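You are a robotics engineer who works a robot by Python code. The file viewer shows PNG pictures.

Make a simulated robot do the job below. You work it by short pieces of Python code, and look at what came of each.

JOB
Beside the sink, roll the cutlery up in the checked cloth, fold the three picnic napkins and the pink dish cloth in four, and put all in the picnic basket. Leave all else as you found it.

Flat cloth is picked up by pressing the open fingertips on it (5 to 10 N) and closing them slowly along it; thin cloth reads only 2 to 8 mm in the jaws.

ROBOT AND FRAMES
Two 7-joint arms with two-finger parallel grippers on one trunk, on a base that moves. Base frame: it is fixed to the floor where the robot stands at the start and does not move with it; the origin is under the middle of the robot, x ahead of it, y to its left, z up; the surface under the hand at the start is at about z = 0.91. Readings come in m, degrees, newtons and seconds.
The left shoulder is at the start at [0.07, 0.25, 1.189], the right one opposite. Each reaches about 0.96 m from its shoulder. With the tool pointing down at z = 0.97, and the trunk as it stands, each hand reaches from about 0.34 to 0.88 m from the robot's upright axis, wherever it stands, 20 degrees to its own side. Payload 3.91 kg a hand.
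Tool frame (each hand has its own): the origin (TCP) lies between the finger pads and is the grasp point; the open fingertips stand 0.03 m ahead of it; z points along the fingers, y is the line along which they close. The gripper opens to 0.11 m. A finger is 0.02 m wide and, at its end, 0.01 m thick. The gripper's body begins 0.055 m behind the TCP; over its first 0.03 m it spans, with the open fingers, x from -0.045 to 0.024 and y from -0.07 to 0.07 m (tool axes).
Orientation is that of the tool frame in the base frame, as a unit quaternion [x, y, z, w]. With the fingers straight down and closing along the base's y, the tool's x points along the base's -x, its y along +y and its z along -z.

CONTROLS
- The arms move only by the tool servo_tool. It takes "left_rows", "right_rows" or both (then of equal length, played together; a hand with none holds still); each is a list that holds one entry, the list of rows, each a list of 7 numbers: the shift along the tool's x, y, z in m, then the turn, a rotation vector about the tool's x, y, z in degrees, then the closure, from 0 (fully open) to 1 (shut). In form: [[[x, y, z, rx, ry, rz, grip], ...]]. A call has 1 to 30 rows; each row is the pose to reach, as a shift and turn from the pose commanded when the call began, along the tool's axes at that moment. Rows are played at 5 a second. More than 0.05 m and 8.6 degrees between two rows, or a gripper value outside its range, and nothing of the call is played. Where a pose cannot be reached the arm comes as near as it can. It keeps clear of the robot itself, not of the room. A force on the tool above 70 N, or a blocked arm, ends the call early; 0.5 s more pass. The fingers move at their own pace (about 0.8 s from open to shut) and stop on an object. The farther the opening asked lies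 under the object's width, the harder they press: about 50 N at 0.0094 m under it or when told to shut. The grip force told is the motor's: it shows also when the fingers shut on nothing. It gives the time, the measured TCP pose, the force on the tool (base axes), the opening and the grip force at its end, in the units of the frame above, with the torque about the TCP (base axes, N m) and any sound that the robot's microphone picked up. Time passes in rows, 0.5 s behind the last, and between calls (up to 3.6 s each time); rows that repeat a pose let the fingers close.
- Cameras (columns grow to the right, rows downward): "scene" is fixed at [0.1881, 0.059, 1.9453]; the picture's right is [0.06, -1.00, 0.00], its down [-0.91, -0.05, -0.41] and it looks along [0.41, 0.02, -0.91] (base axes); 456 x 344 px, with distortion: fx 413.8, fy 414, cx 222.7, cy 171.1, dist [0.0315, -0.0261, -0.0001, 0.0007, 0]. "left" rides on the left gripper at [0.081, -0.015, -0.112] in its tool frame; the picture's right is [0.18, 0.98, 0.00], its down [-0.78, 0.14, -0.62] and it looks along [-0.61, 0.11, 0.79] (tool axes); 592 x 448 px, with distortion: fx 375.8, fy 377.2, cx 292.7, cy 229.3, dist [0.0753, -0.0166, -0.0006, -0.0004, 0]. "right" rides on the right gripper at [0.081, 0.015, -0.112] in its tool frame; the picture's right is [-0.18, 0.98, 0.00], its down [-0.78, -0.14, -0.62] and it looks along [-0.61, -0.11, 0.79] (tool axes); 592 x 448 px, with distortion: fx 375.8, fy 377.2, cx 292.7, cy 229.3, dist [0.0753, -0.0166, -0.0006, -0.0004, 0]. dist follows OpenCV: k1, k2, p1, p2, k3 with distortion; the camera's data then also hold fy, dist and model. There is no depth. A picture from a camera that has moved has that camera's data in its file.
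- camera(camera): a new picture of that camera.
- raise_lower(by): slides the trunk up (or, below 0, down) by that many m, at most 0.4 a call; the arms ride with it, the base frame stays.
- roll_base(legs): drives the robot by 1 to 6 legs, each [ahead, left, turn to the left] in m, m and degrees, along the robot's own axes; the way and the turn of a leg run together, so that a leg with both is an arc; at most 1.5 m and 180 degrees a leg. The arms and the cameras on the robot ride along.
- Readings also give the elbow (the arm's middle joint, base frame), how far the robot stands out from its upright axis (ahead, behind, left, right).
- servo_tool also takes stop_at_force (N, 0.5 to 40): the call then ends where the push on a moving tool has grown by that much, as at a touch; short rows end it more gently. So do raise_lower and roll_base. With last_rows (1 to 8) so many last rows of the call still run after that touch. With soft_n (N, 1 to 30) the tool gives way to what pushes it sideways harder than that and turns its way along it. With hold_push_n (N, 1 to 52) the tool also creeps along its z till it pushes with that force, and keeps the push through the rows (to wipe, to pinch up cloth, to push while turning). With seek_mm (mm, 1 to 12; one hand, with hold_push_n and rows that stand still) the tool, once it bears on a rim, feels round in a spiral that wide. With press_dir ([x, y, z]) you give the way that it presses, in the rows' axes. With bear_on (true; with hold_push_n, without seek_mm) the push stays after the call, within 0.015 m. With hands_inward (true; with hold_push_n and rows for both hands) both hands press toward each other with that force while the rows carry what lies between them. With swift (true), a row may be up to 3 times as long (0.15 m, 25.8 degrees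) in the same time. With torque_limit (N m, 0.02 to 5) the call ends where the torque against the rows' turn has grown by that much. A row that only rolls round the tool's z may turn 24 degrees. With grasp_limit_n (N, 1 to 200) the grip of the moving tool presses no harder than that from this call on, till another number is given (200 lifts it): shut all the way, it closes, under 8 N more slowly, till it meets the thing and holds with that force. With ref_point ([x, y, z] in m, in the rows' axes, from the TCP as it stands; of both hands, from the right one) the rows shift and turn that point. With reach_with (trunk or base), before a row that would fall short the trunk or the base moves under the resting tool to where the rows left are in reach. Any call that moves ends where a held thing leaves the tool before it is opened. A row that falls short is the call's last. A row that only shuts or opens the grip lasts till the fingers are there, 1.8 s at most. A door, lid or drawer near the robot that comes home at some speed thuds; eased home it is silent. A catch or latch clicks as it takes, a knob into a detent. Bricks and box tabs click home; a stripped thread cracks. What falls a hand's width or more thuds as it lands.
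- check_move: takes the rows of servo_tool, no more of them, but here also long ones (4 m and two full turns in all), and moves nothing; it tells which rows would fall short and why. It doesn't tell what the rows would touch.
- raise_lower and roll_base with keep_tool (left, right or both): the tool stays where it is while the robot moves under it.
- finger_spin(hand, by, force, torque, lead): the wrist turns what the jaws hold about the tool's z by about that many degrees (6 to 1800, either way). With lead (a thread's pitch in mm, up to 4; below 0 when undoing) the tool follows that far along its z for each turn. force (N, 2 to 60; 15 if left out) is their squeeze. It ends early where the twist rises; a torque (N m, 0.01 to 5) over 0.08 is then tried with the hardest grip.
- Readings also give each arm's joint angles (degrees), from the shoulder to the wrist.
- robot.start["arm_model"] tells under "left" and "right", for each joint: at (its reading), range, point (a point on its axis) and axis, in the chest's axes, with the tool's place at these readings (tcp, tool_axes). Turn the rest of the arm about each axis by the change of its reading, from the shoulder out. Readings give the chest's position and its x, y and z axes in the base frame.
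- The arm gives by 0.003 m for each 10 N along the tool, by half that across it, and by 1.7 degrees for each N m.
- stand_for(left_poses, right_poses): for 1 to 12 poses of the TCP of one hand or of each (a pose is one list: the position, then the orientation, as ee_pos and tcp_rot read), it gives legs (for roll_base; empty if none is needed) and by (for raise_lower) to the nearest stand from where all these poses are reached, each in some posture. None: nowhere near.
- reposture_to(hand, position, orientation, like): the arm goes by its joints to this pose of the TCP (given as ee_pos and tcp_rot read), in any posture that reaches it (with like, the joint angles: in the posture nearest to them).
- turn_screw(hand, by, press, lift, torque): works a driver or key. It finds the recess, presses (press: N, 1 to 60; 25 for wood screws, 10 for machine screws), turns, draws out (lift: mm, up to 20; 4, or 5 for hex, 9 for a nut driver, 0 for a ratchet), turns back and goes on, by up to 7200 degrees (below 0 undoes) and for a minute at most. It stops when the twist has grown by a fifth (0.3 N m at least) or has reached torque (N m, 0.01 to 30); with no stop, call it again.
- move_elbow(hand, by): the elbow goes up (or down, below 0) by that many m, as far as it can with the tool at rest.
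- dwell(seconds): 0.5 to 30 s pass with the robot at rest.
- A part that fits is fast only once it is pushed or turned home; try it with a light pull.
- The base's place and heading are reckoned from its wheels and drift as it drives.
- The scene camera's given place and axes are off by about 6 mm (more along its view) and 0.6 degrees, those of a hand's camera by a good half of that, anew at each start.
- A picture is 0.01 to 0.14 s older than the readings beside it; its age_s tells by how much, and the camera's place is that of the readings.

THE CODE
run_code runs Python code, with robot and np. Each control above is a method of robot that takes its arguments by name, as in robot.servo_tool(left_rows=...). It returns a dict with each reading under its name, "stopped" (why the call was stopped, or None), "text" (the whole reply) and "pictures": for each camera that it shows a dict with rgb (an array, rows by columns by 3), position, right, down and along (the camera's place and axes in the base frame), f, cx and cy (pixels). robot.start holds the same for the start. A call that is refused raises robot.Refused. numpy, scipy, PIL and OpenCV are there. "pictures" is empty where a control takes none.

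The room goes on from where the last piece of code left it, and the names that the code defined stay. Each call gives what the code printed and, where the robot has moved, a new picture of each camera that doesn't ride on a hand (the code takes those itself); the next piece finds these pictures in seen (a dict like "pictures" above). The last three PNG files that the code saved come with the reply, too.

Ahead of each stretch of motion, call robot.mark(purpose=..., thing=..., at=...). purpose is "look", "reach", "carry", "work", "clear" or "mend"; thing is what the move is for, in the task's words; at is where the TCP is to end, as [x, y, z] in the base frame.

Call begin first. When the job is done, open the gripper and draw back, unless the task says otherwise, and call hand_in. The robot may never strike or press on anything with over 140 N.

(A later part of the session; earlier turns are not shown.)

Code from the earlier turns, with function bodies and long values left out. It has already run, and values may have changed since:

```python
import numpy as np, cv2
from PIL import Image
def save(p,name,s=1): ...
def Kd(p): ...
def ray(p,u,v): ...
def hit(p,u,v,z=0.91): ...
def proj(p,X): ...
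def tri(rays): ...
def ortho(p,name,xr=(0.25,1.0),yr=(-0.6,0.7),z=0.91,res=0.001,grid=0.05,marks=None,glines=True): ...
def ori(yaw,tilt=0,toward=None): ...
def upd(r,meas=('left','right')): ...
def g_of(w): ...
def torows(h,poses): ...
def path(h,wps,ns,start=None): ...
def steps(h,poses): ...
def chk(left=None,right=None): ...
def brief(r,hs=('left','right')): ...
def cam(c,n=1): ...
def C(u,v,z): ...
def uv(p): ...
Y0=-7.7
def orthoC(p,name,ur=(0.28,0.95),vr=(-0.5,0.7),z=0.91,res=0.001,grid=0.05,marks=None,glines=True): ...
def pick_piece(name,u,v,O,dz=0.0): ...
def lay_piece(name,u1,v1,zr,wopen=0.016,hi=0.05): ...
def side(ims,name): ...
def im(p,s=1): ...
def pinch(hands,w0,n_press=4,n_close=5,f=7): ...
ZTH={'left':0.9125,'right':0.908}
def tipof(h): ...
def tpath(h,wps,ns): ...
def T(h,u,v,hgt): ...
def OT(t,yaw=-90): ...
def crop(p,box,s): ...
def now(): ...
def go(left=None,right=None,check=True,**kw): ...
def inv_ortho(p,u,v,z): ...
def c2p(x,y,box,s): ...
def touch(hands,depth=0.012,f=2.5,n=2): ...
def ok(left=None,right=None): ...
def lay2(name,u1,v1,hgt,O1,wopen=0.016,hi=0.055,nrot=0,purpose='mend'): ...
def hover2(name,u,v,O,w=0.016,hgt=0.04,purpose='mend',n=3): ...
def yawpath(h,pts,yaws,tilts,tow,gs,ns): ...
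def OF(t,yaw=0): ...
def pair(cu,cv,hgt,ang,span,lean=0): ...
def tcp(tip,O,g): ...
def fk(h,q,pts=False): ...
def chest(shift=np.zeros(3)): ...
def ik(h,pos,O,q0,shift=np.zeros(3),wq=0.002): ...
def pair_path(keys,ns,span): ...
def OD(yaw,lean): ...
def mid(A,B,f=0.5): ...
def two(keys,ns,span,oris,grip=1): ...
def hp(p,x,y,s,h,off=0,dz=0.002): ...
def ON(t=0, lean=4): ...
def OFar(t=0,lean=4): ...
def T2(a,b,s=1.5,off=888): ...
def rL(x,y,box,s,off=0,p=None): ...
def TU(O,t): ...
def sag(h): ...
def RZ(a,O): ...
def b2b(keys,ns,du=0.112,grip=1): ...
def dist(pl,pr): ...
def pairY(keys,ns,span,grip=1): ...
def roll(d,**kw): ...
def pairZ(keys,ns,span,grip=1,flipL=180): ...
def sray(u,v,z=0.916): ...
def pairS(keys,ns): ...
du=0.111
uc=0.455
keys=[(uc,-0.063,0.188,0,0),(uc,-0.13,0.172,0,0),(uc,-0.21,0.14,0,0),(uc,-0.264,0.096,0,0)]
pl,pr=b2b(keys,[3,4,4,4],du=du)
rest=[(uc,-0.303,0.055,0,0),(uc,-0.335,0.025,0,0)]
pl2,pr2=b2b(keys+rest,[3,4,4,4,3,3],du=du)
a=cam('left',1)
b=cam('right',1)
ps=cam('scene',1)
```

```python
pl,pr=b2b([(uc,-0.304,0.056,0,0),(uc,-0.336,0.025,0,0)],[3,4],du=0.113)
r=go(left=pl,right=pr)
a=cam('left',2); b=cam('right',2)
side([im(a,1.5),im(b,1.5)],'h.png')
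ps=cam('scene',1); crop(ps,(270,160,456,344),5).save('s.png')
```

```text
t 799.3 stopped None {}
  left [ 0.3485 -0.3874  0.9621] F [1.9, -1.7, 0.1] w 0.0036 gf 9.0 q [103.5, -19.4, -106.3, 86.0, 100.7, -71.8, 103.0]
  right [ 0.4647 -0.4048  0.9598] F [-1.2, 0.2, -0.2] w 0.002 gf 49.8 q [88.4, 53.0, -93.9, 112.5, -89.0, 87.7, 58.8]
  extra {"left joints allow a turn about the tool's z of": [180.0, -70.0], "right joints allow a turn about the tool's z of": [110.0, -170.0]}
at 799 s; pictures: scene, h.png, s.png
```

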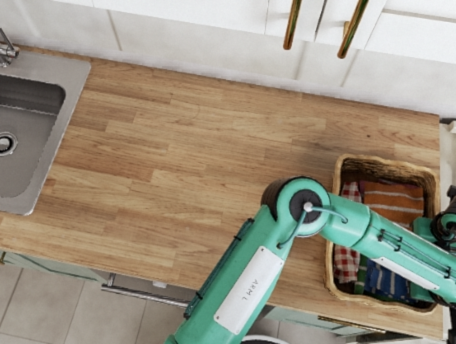

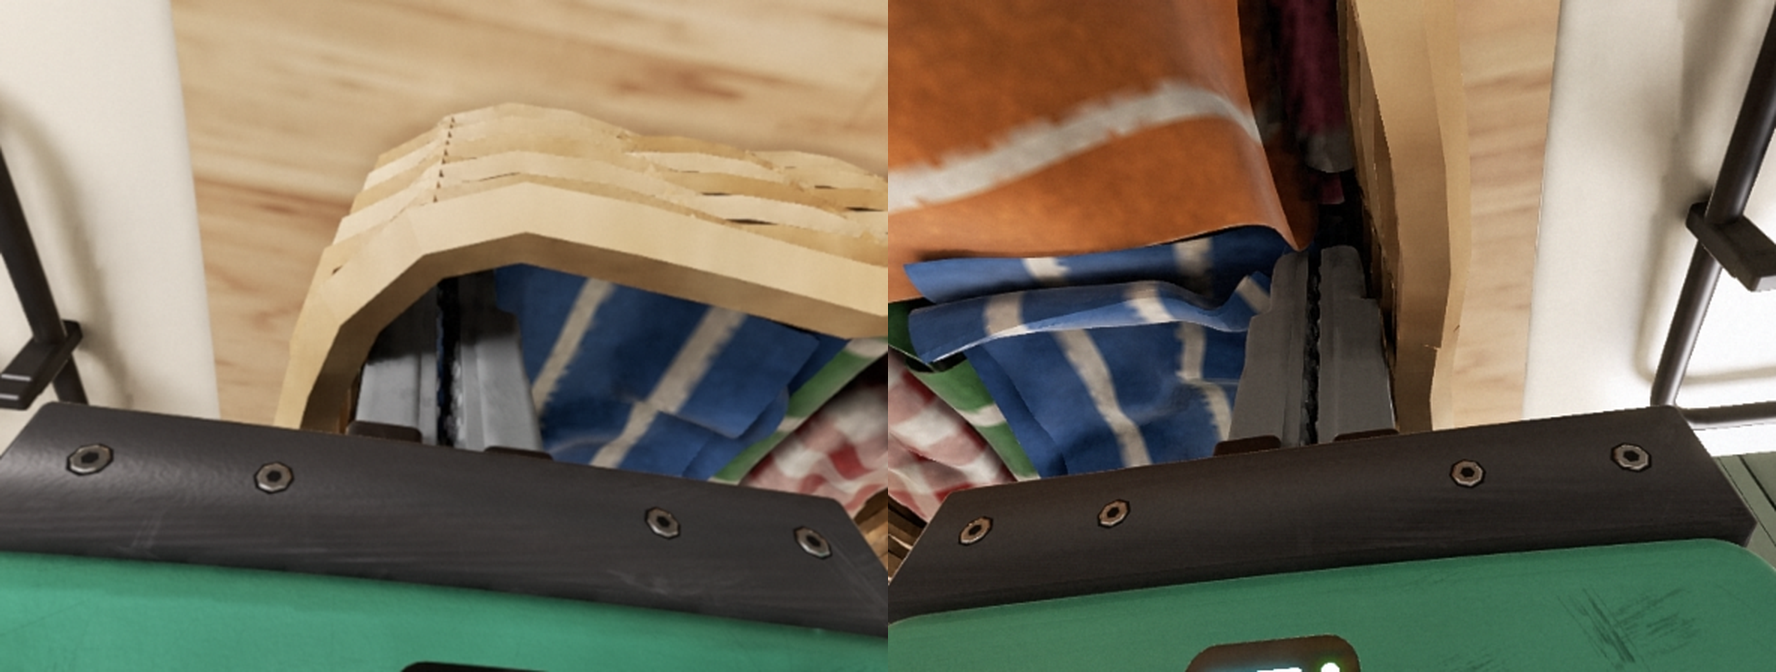

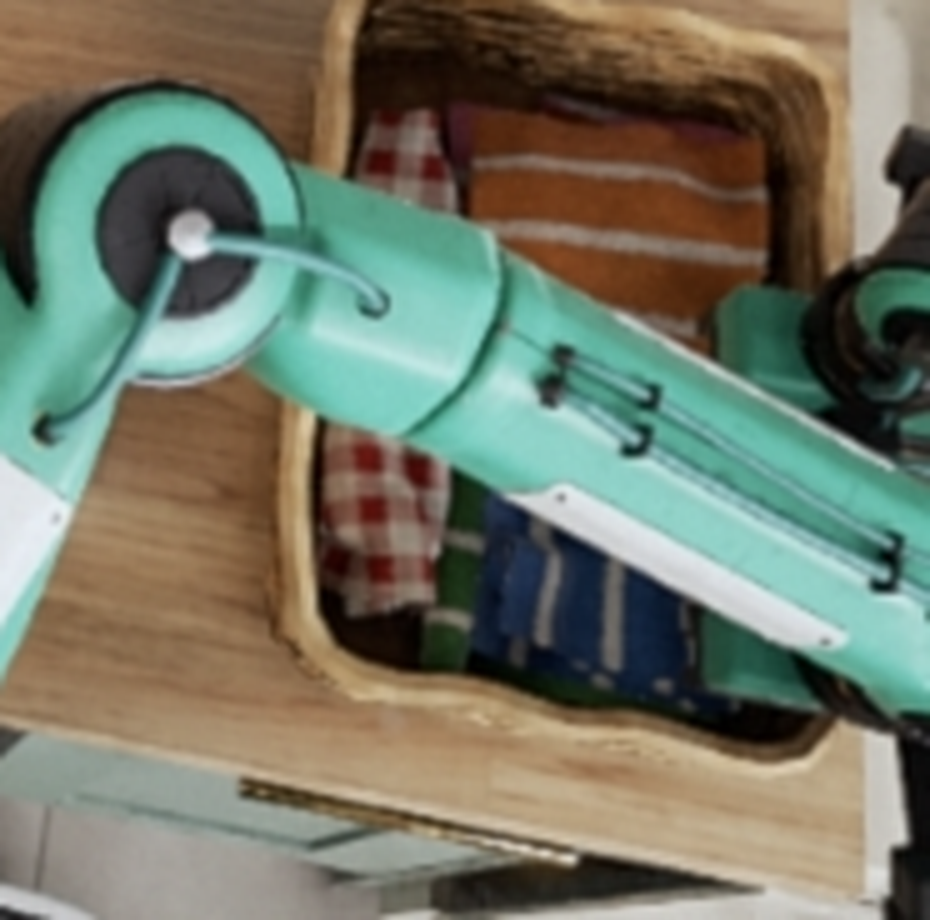

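```python
robot.mark(purpose='clear',thing='blue picnic napkin',at=T('right',uc+0.056,-0.30,0.19).tolist())
g=g_of(0.017)
keys=[(uc,-0.334,0.025,0,0,g),(uc,-0.334,0.027,0,0,g),(uc,-0.331,0.07,0,0,g),(uc,-0.30,0.16,0,0,g)]
pl,pr=b2b(keys,[2,1,3,3],du=0.113)
r=go(left=pl,right=pr)
a=cam('left',4); b=cam('right',4)
side([im(a,1.5),im(b,1.5)],'h.png')
ps=cam('scene',1); crop(ps,(270,160,456,344),5).save('s.png')
```

```text
t 802.4 stopped None {}
  left [ 0.3523 -0.3499  1.0981] F [0.2, -1.3, -0.1] w 0.0166 gf 0.0 q [113.9, -11.3, -95.3, 91.6, 109.4, -80.9, 101.0]
  right [ 0.4699 -0.3667  1.0956] F [0.8, 0.5, -0.2] w 0.017 gf 0.1 q [98.9, 47.7, -86.1, 111.0, -77.0, 99.0, 64.0]
  extra {"left joints allow a turn about the tool's z of": [180.0, -80.0], "right joints allow a turn about the tool's z of": [110.0, -170.0]}
at 802 s; pictures: scene, h.png, s.png
```

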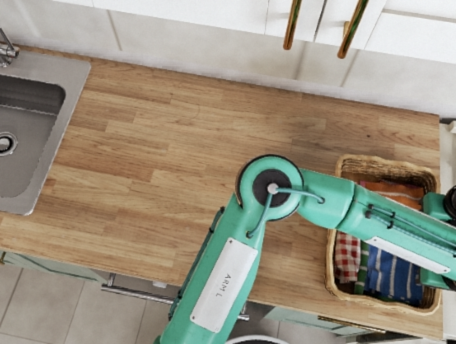

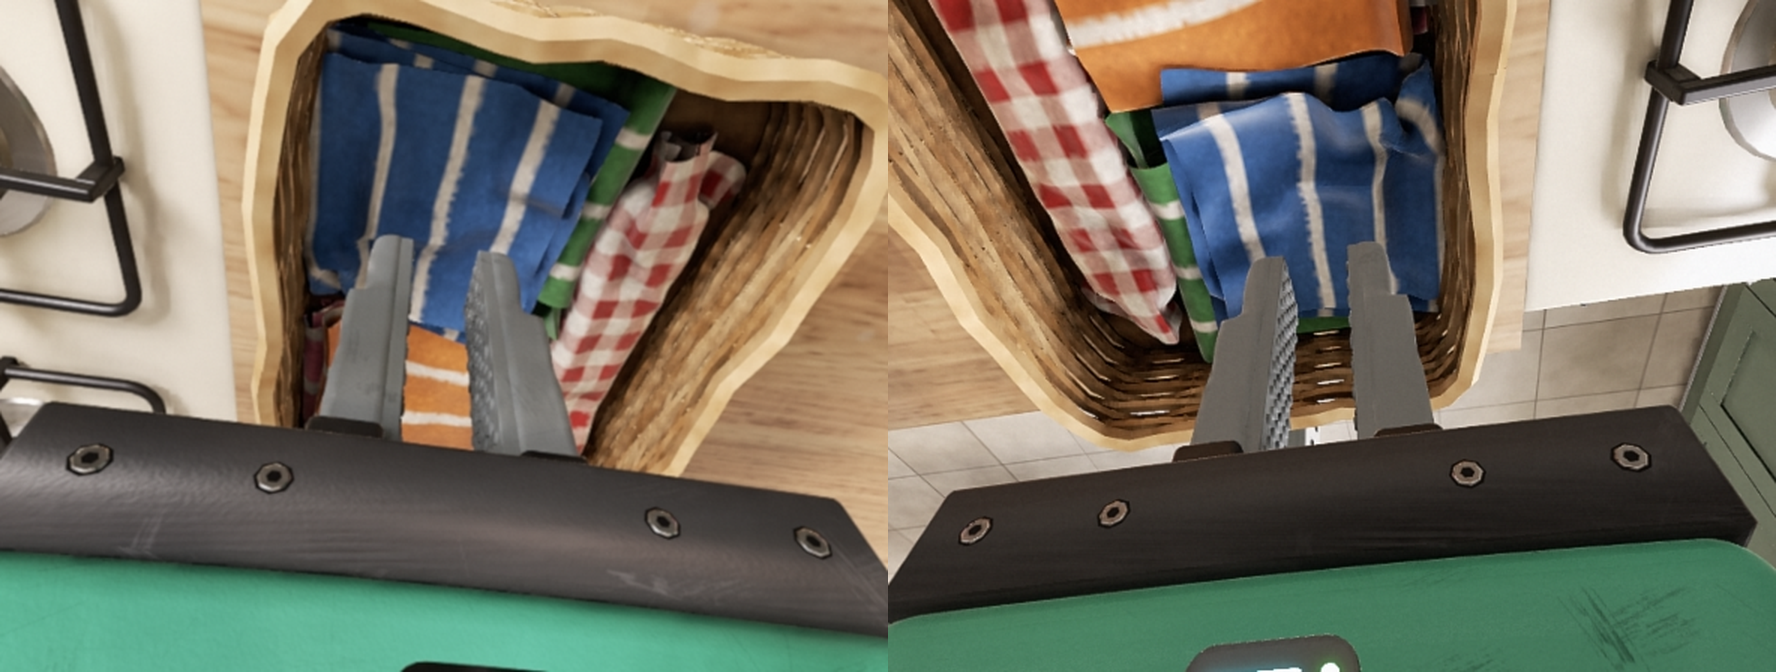

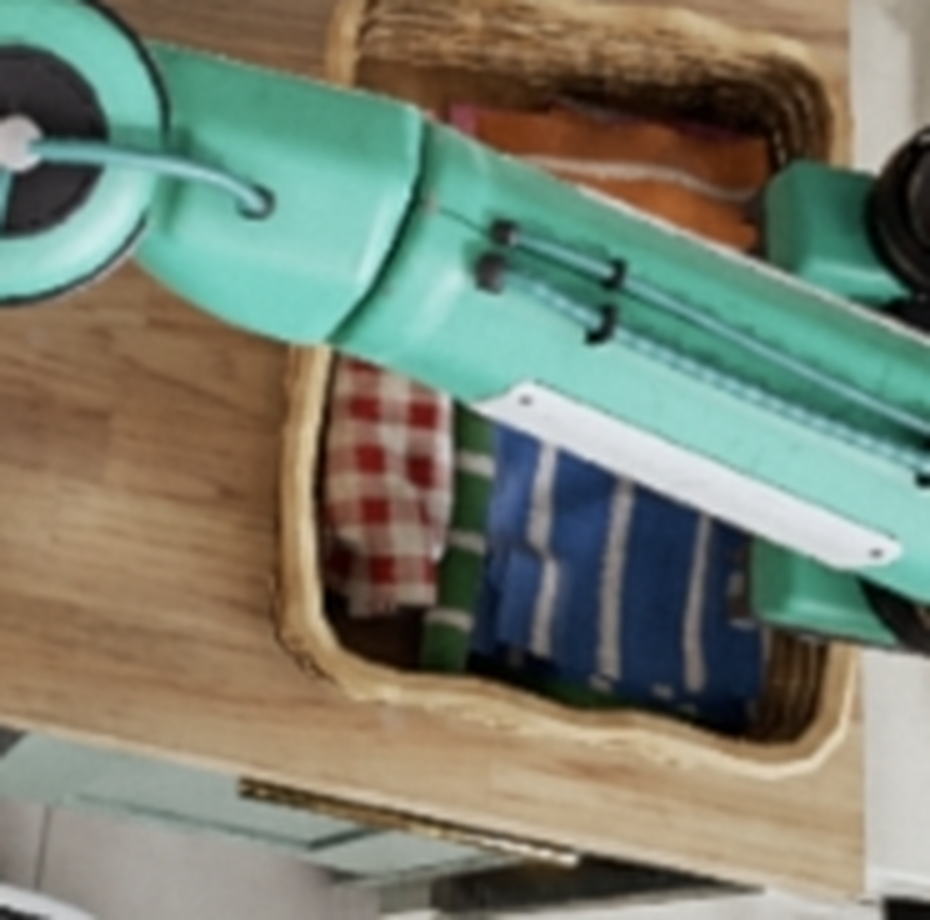

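```python
a=cam('left',8); b=cam('right',8)
def br(I,g=0.75): 
    x=np.asarray(I,float)/255; return Image.fromarray((255*x**g).astype(np.uint8))
br(crop(a,(190,0,520,300),4)).save('c1.png'); br(crop(b,(20,0,400,260),3.6)).save('c2.png')
orthoC(a,'ol.png',ur=(0.33,0.60),vr=(-0.40,-0.12),z=ZTH['left']+0.022,res=0.0004,grid=0.02)
orthoC(b,'or.png',ur=(0.33,0.60),vr=(-0.40,-0.12),z=ZTH['right']+0.022,res=0.0004,grid=0.02)
side([Image.open('ol.png'),Image.open('or.png')],'o2.png')
Image.open('c1.png').save('c1.png'); Image.open('c2.png').save('c2.png')
```

```text
at 802 s; pictures: o2.png, c1.png, c2.png
```

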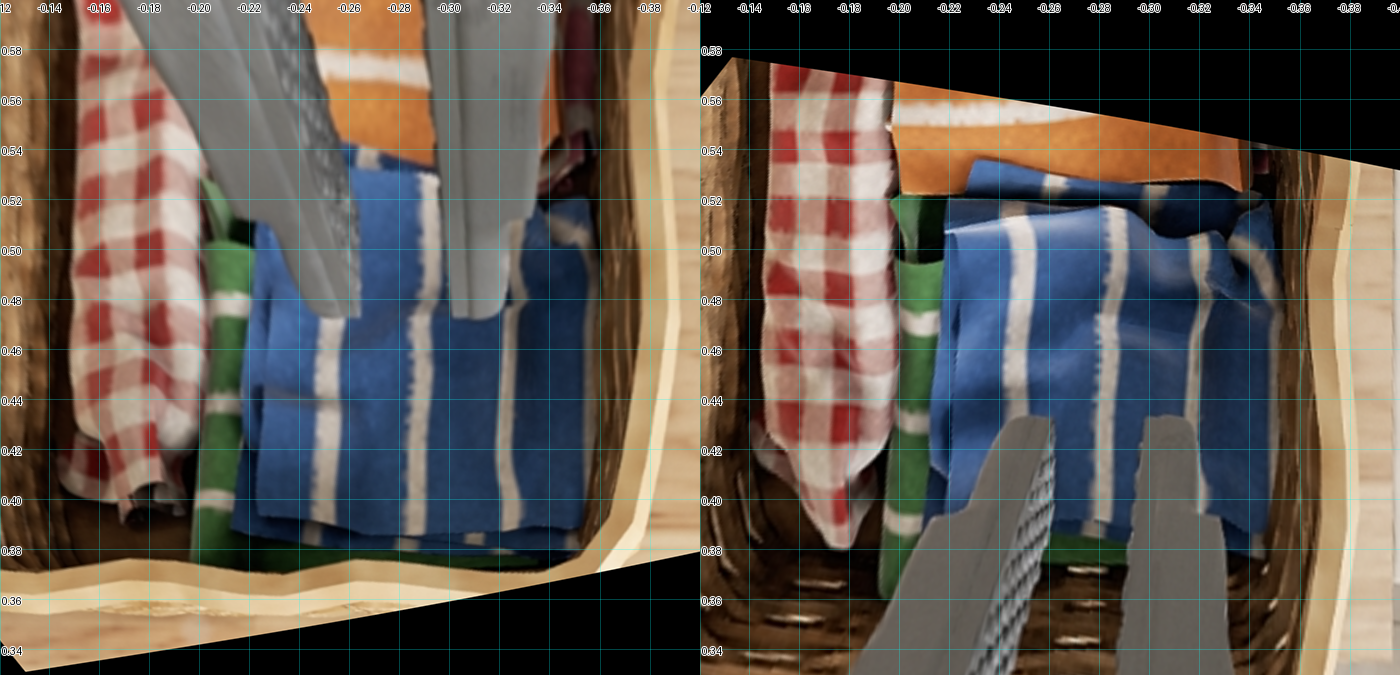

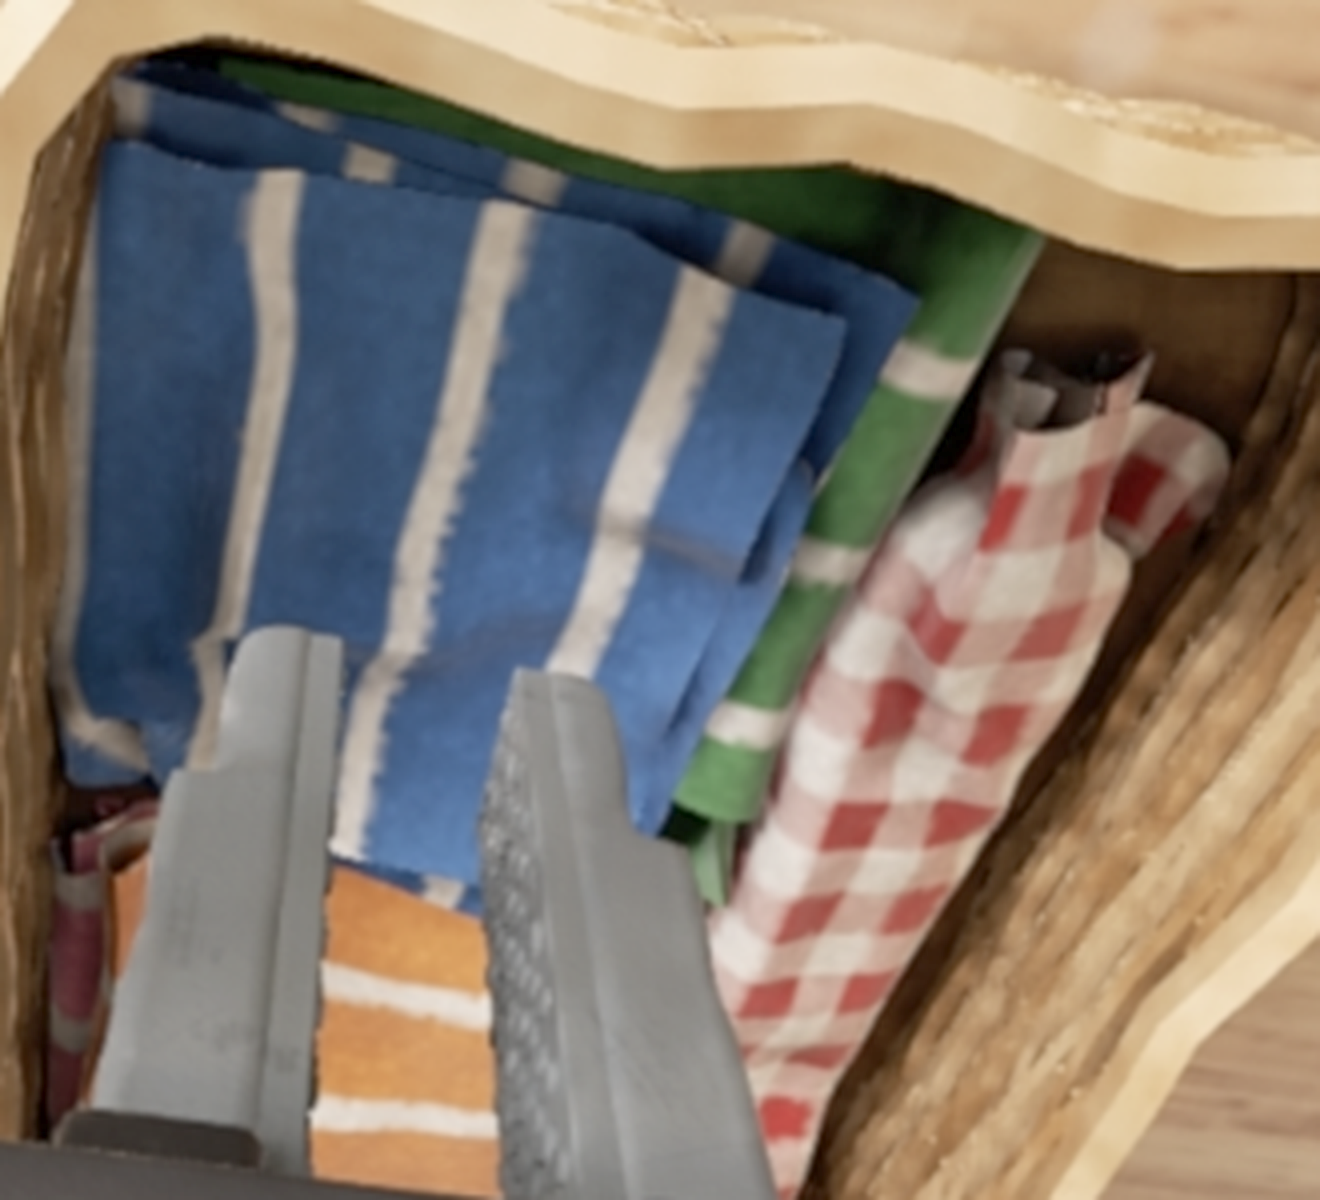

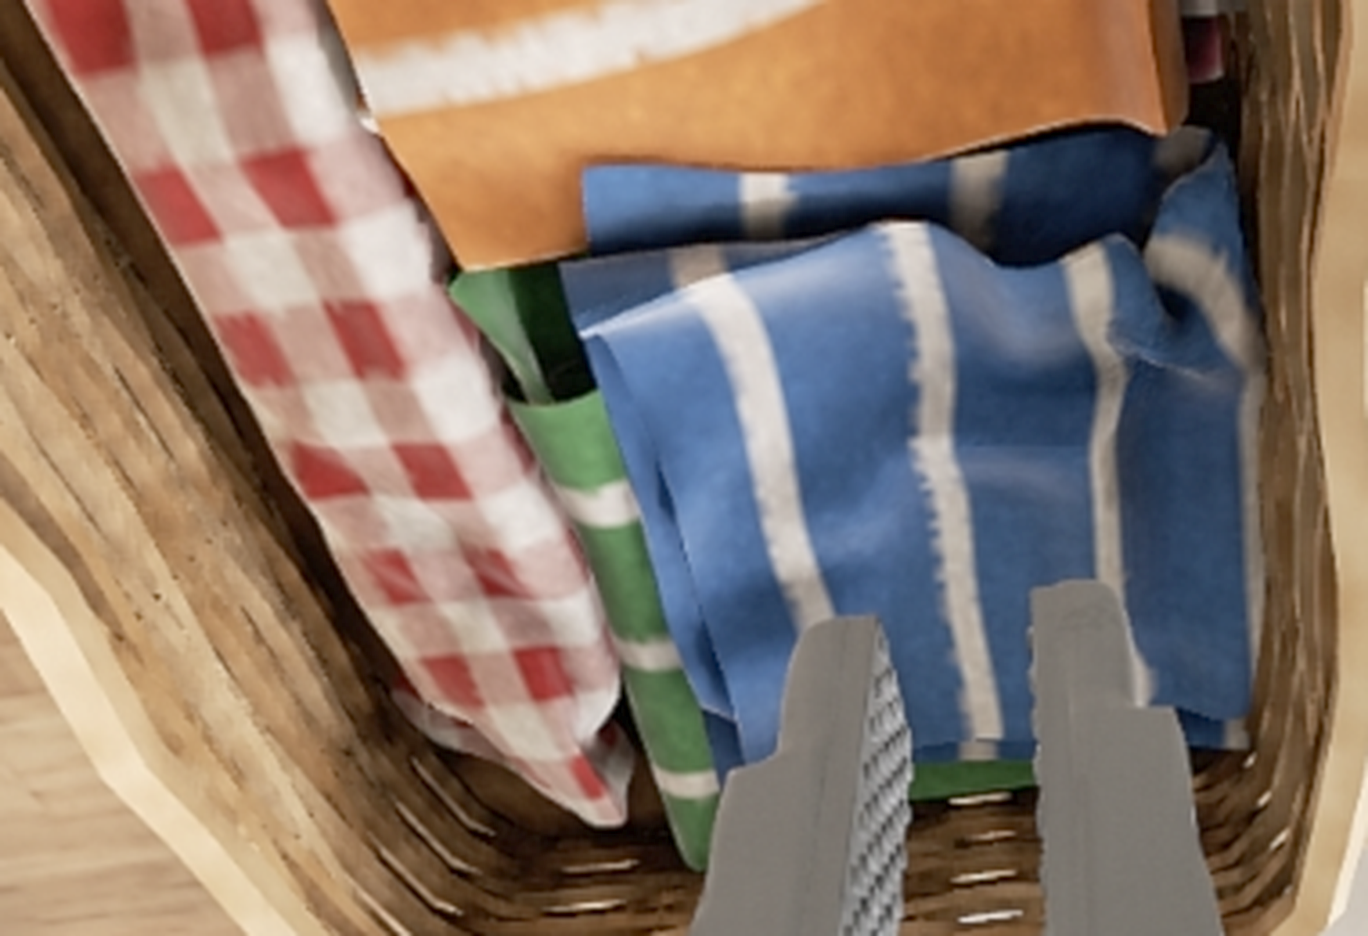

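```python
robot.mark(purpose='clear',thing='picnic basket',at=T('right',0.40,-0.47,0.27).tolist())
p=tpath('left',[(T('left',0.40,-0.13,0.21),ON(0,4),0.5),(T('left',0.41,0.20,0.23),ori(Y0+10),0)],[6,9])
q=tpath('right',[(T('right',0.50,-0.37,0.22),ori(Y0-165),0.5),(T('right',0.40,-0.47,0.24),ori(Y0-110),0)],[6,9])
print(ok(p,q),steps('left',p),steps('right',q))
r=go(left=p,right=q)
ps=cam('scene',8); save(ps,'s.png',2.5)
br(crop(ps,(310,135,456,330),6),0.85).save('c.png')
save(robot.start['pictures']['scene'],'s0.png',2.5)
```

```text
(True, 'every row is in reach') (np.float64(0.04116772946718873), np.float64(1.1964936448414234)) (np.float64(0.019499540346032615), np.float64(6.111111111111121))
t 806.6 stopped None {}
  left [0.431  0.1433 1.1694] F [0.0, -1.2, 0.2] w 0.11 gf 0.0 q [119.8, 65.2, -93.3, 127.5, 114.2, -101.1, 74.9]
  right [ 0.3355 -0.5211  1.174 ] F [0.7, -0.1, 0.1] w 0.11 gf 0.1 q [104.8, 77.1, -75.8, 123.4, -70.2, 111.7, -20.1]
  extra {"left joints allow a turn about the tool's z of": [250.0, -100.0], "right joints allow a turn about the tool's z of": [190.0, -150.0]}
at 807 s; pictures: scene, s.png, c.png, s0.png
```

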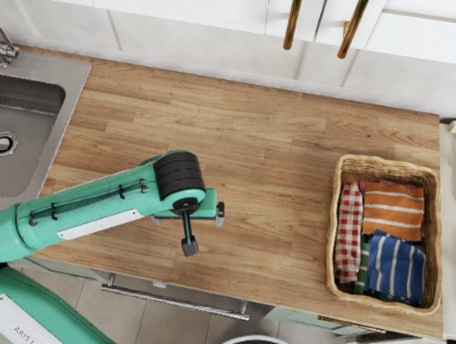

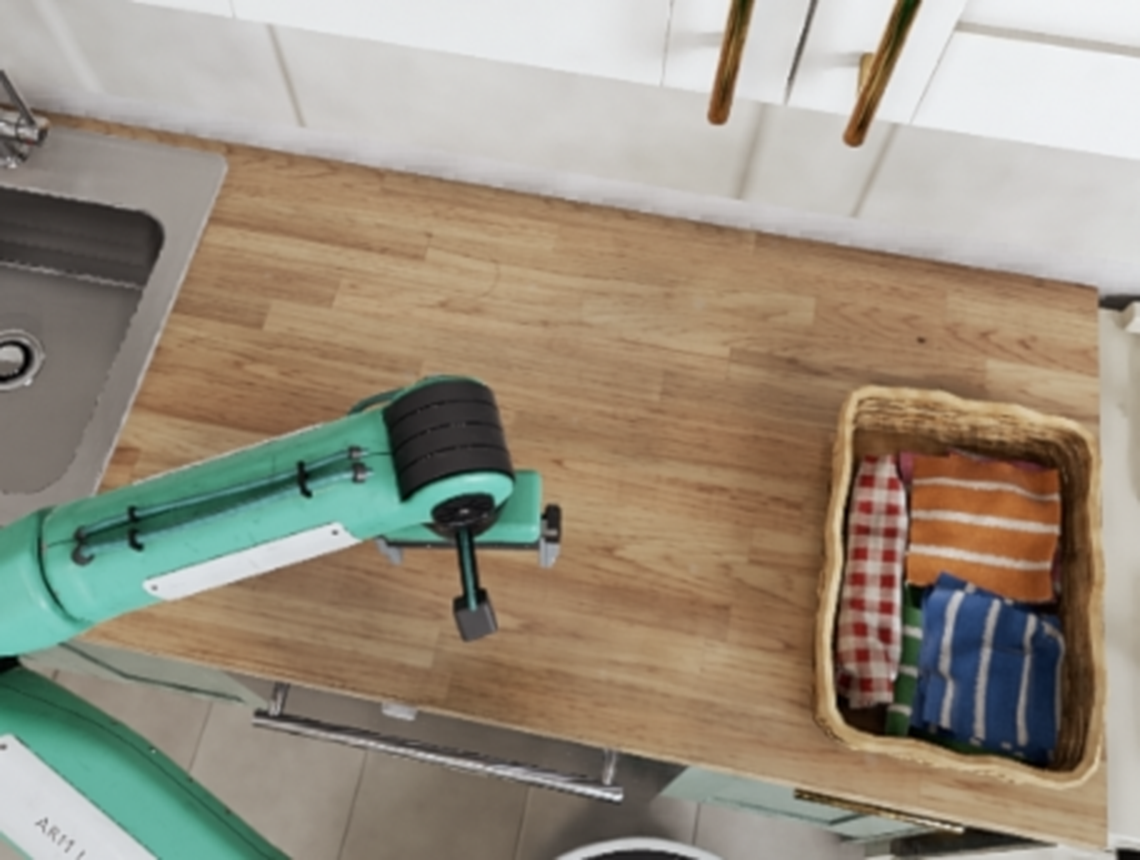

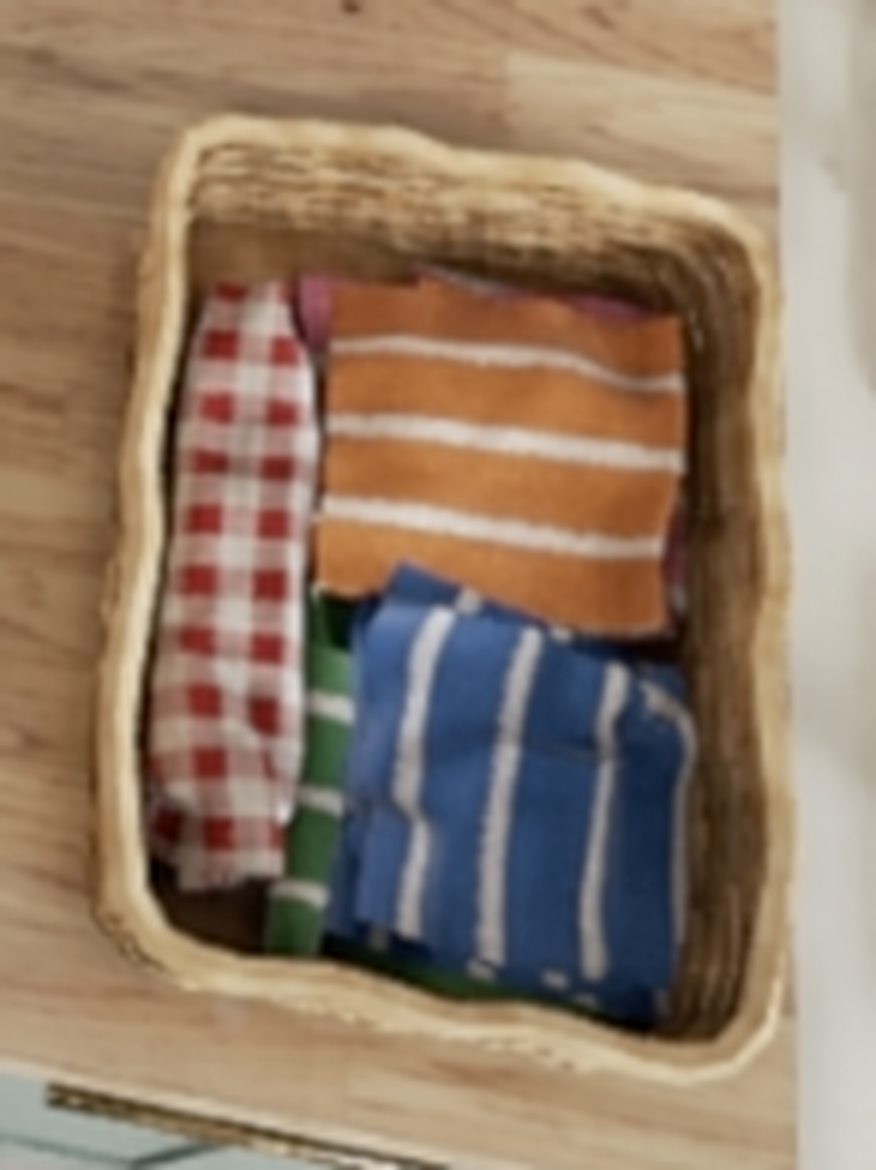

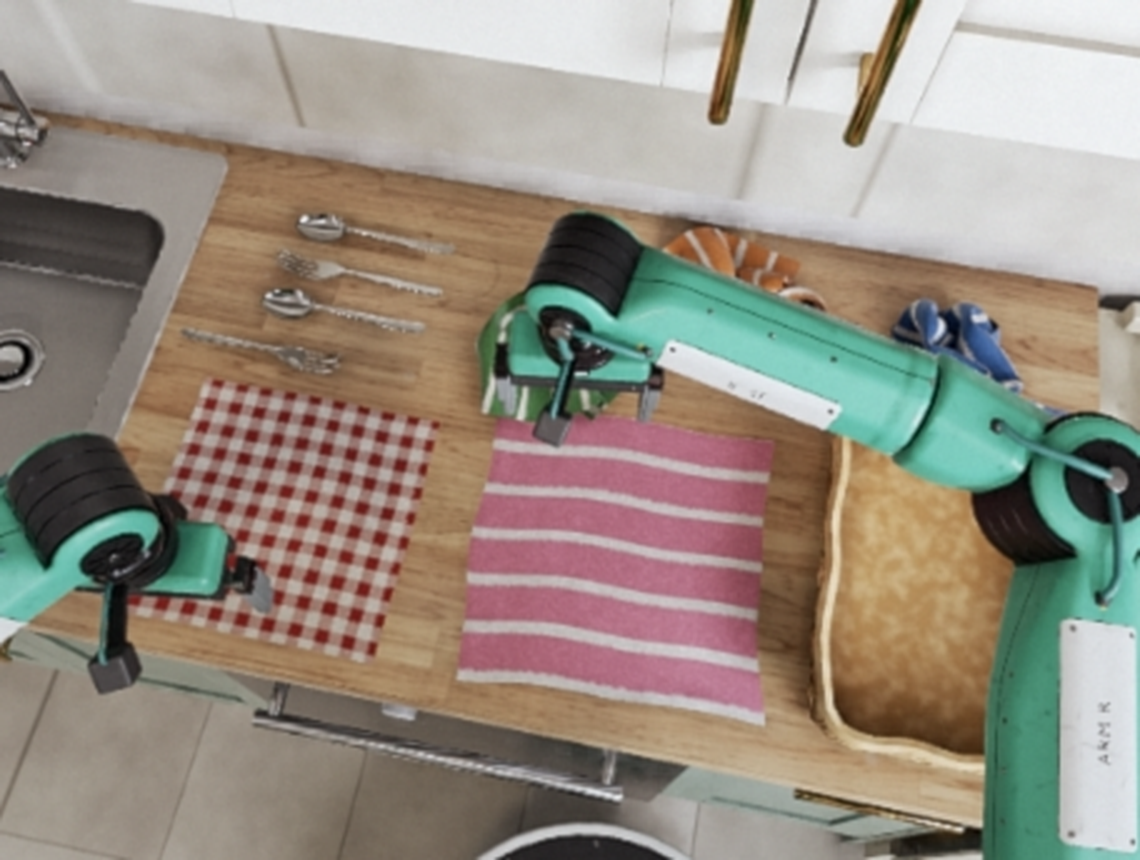

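Request:
hand_in()

```text
Handed in.
```

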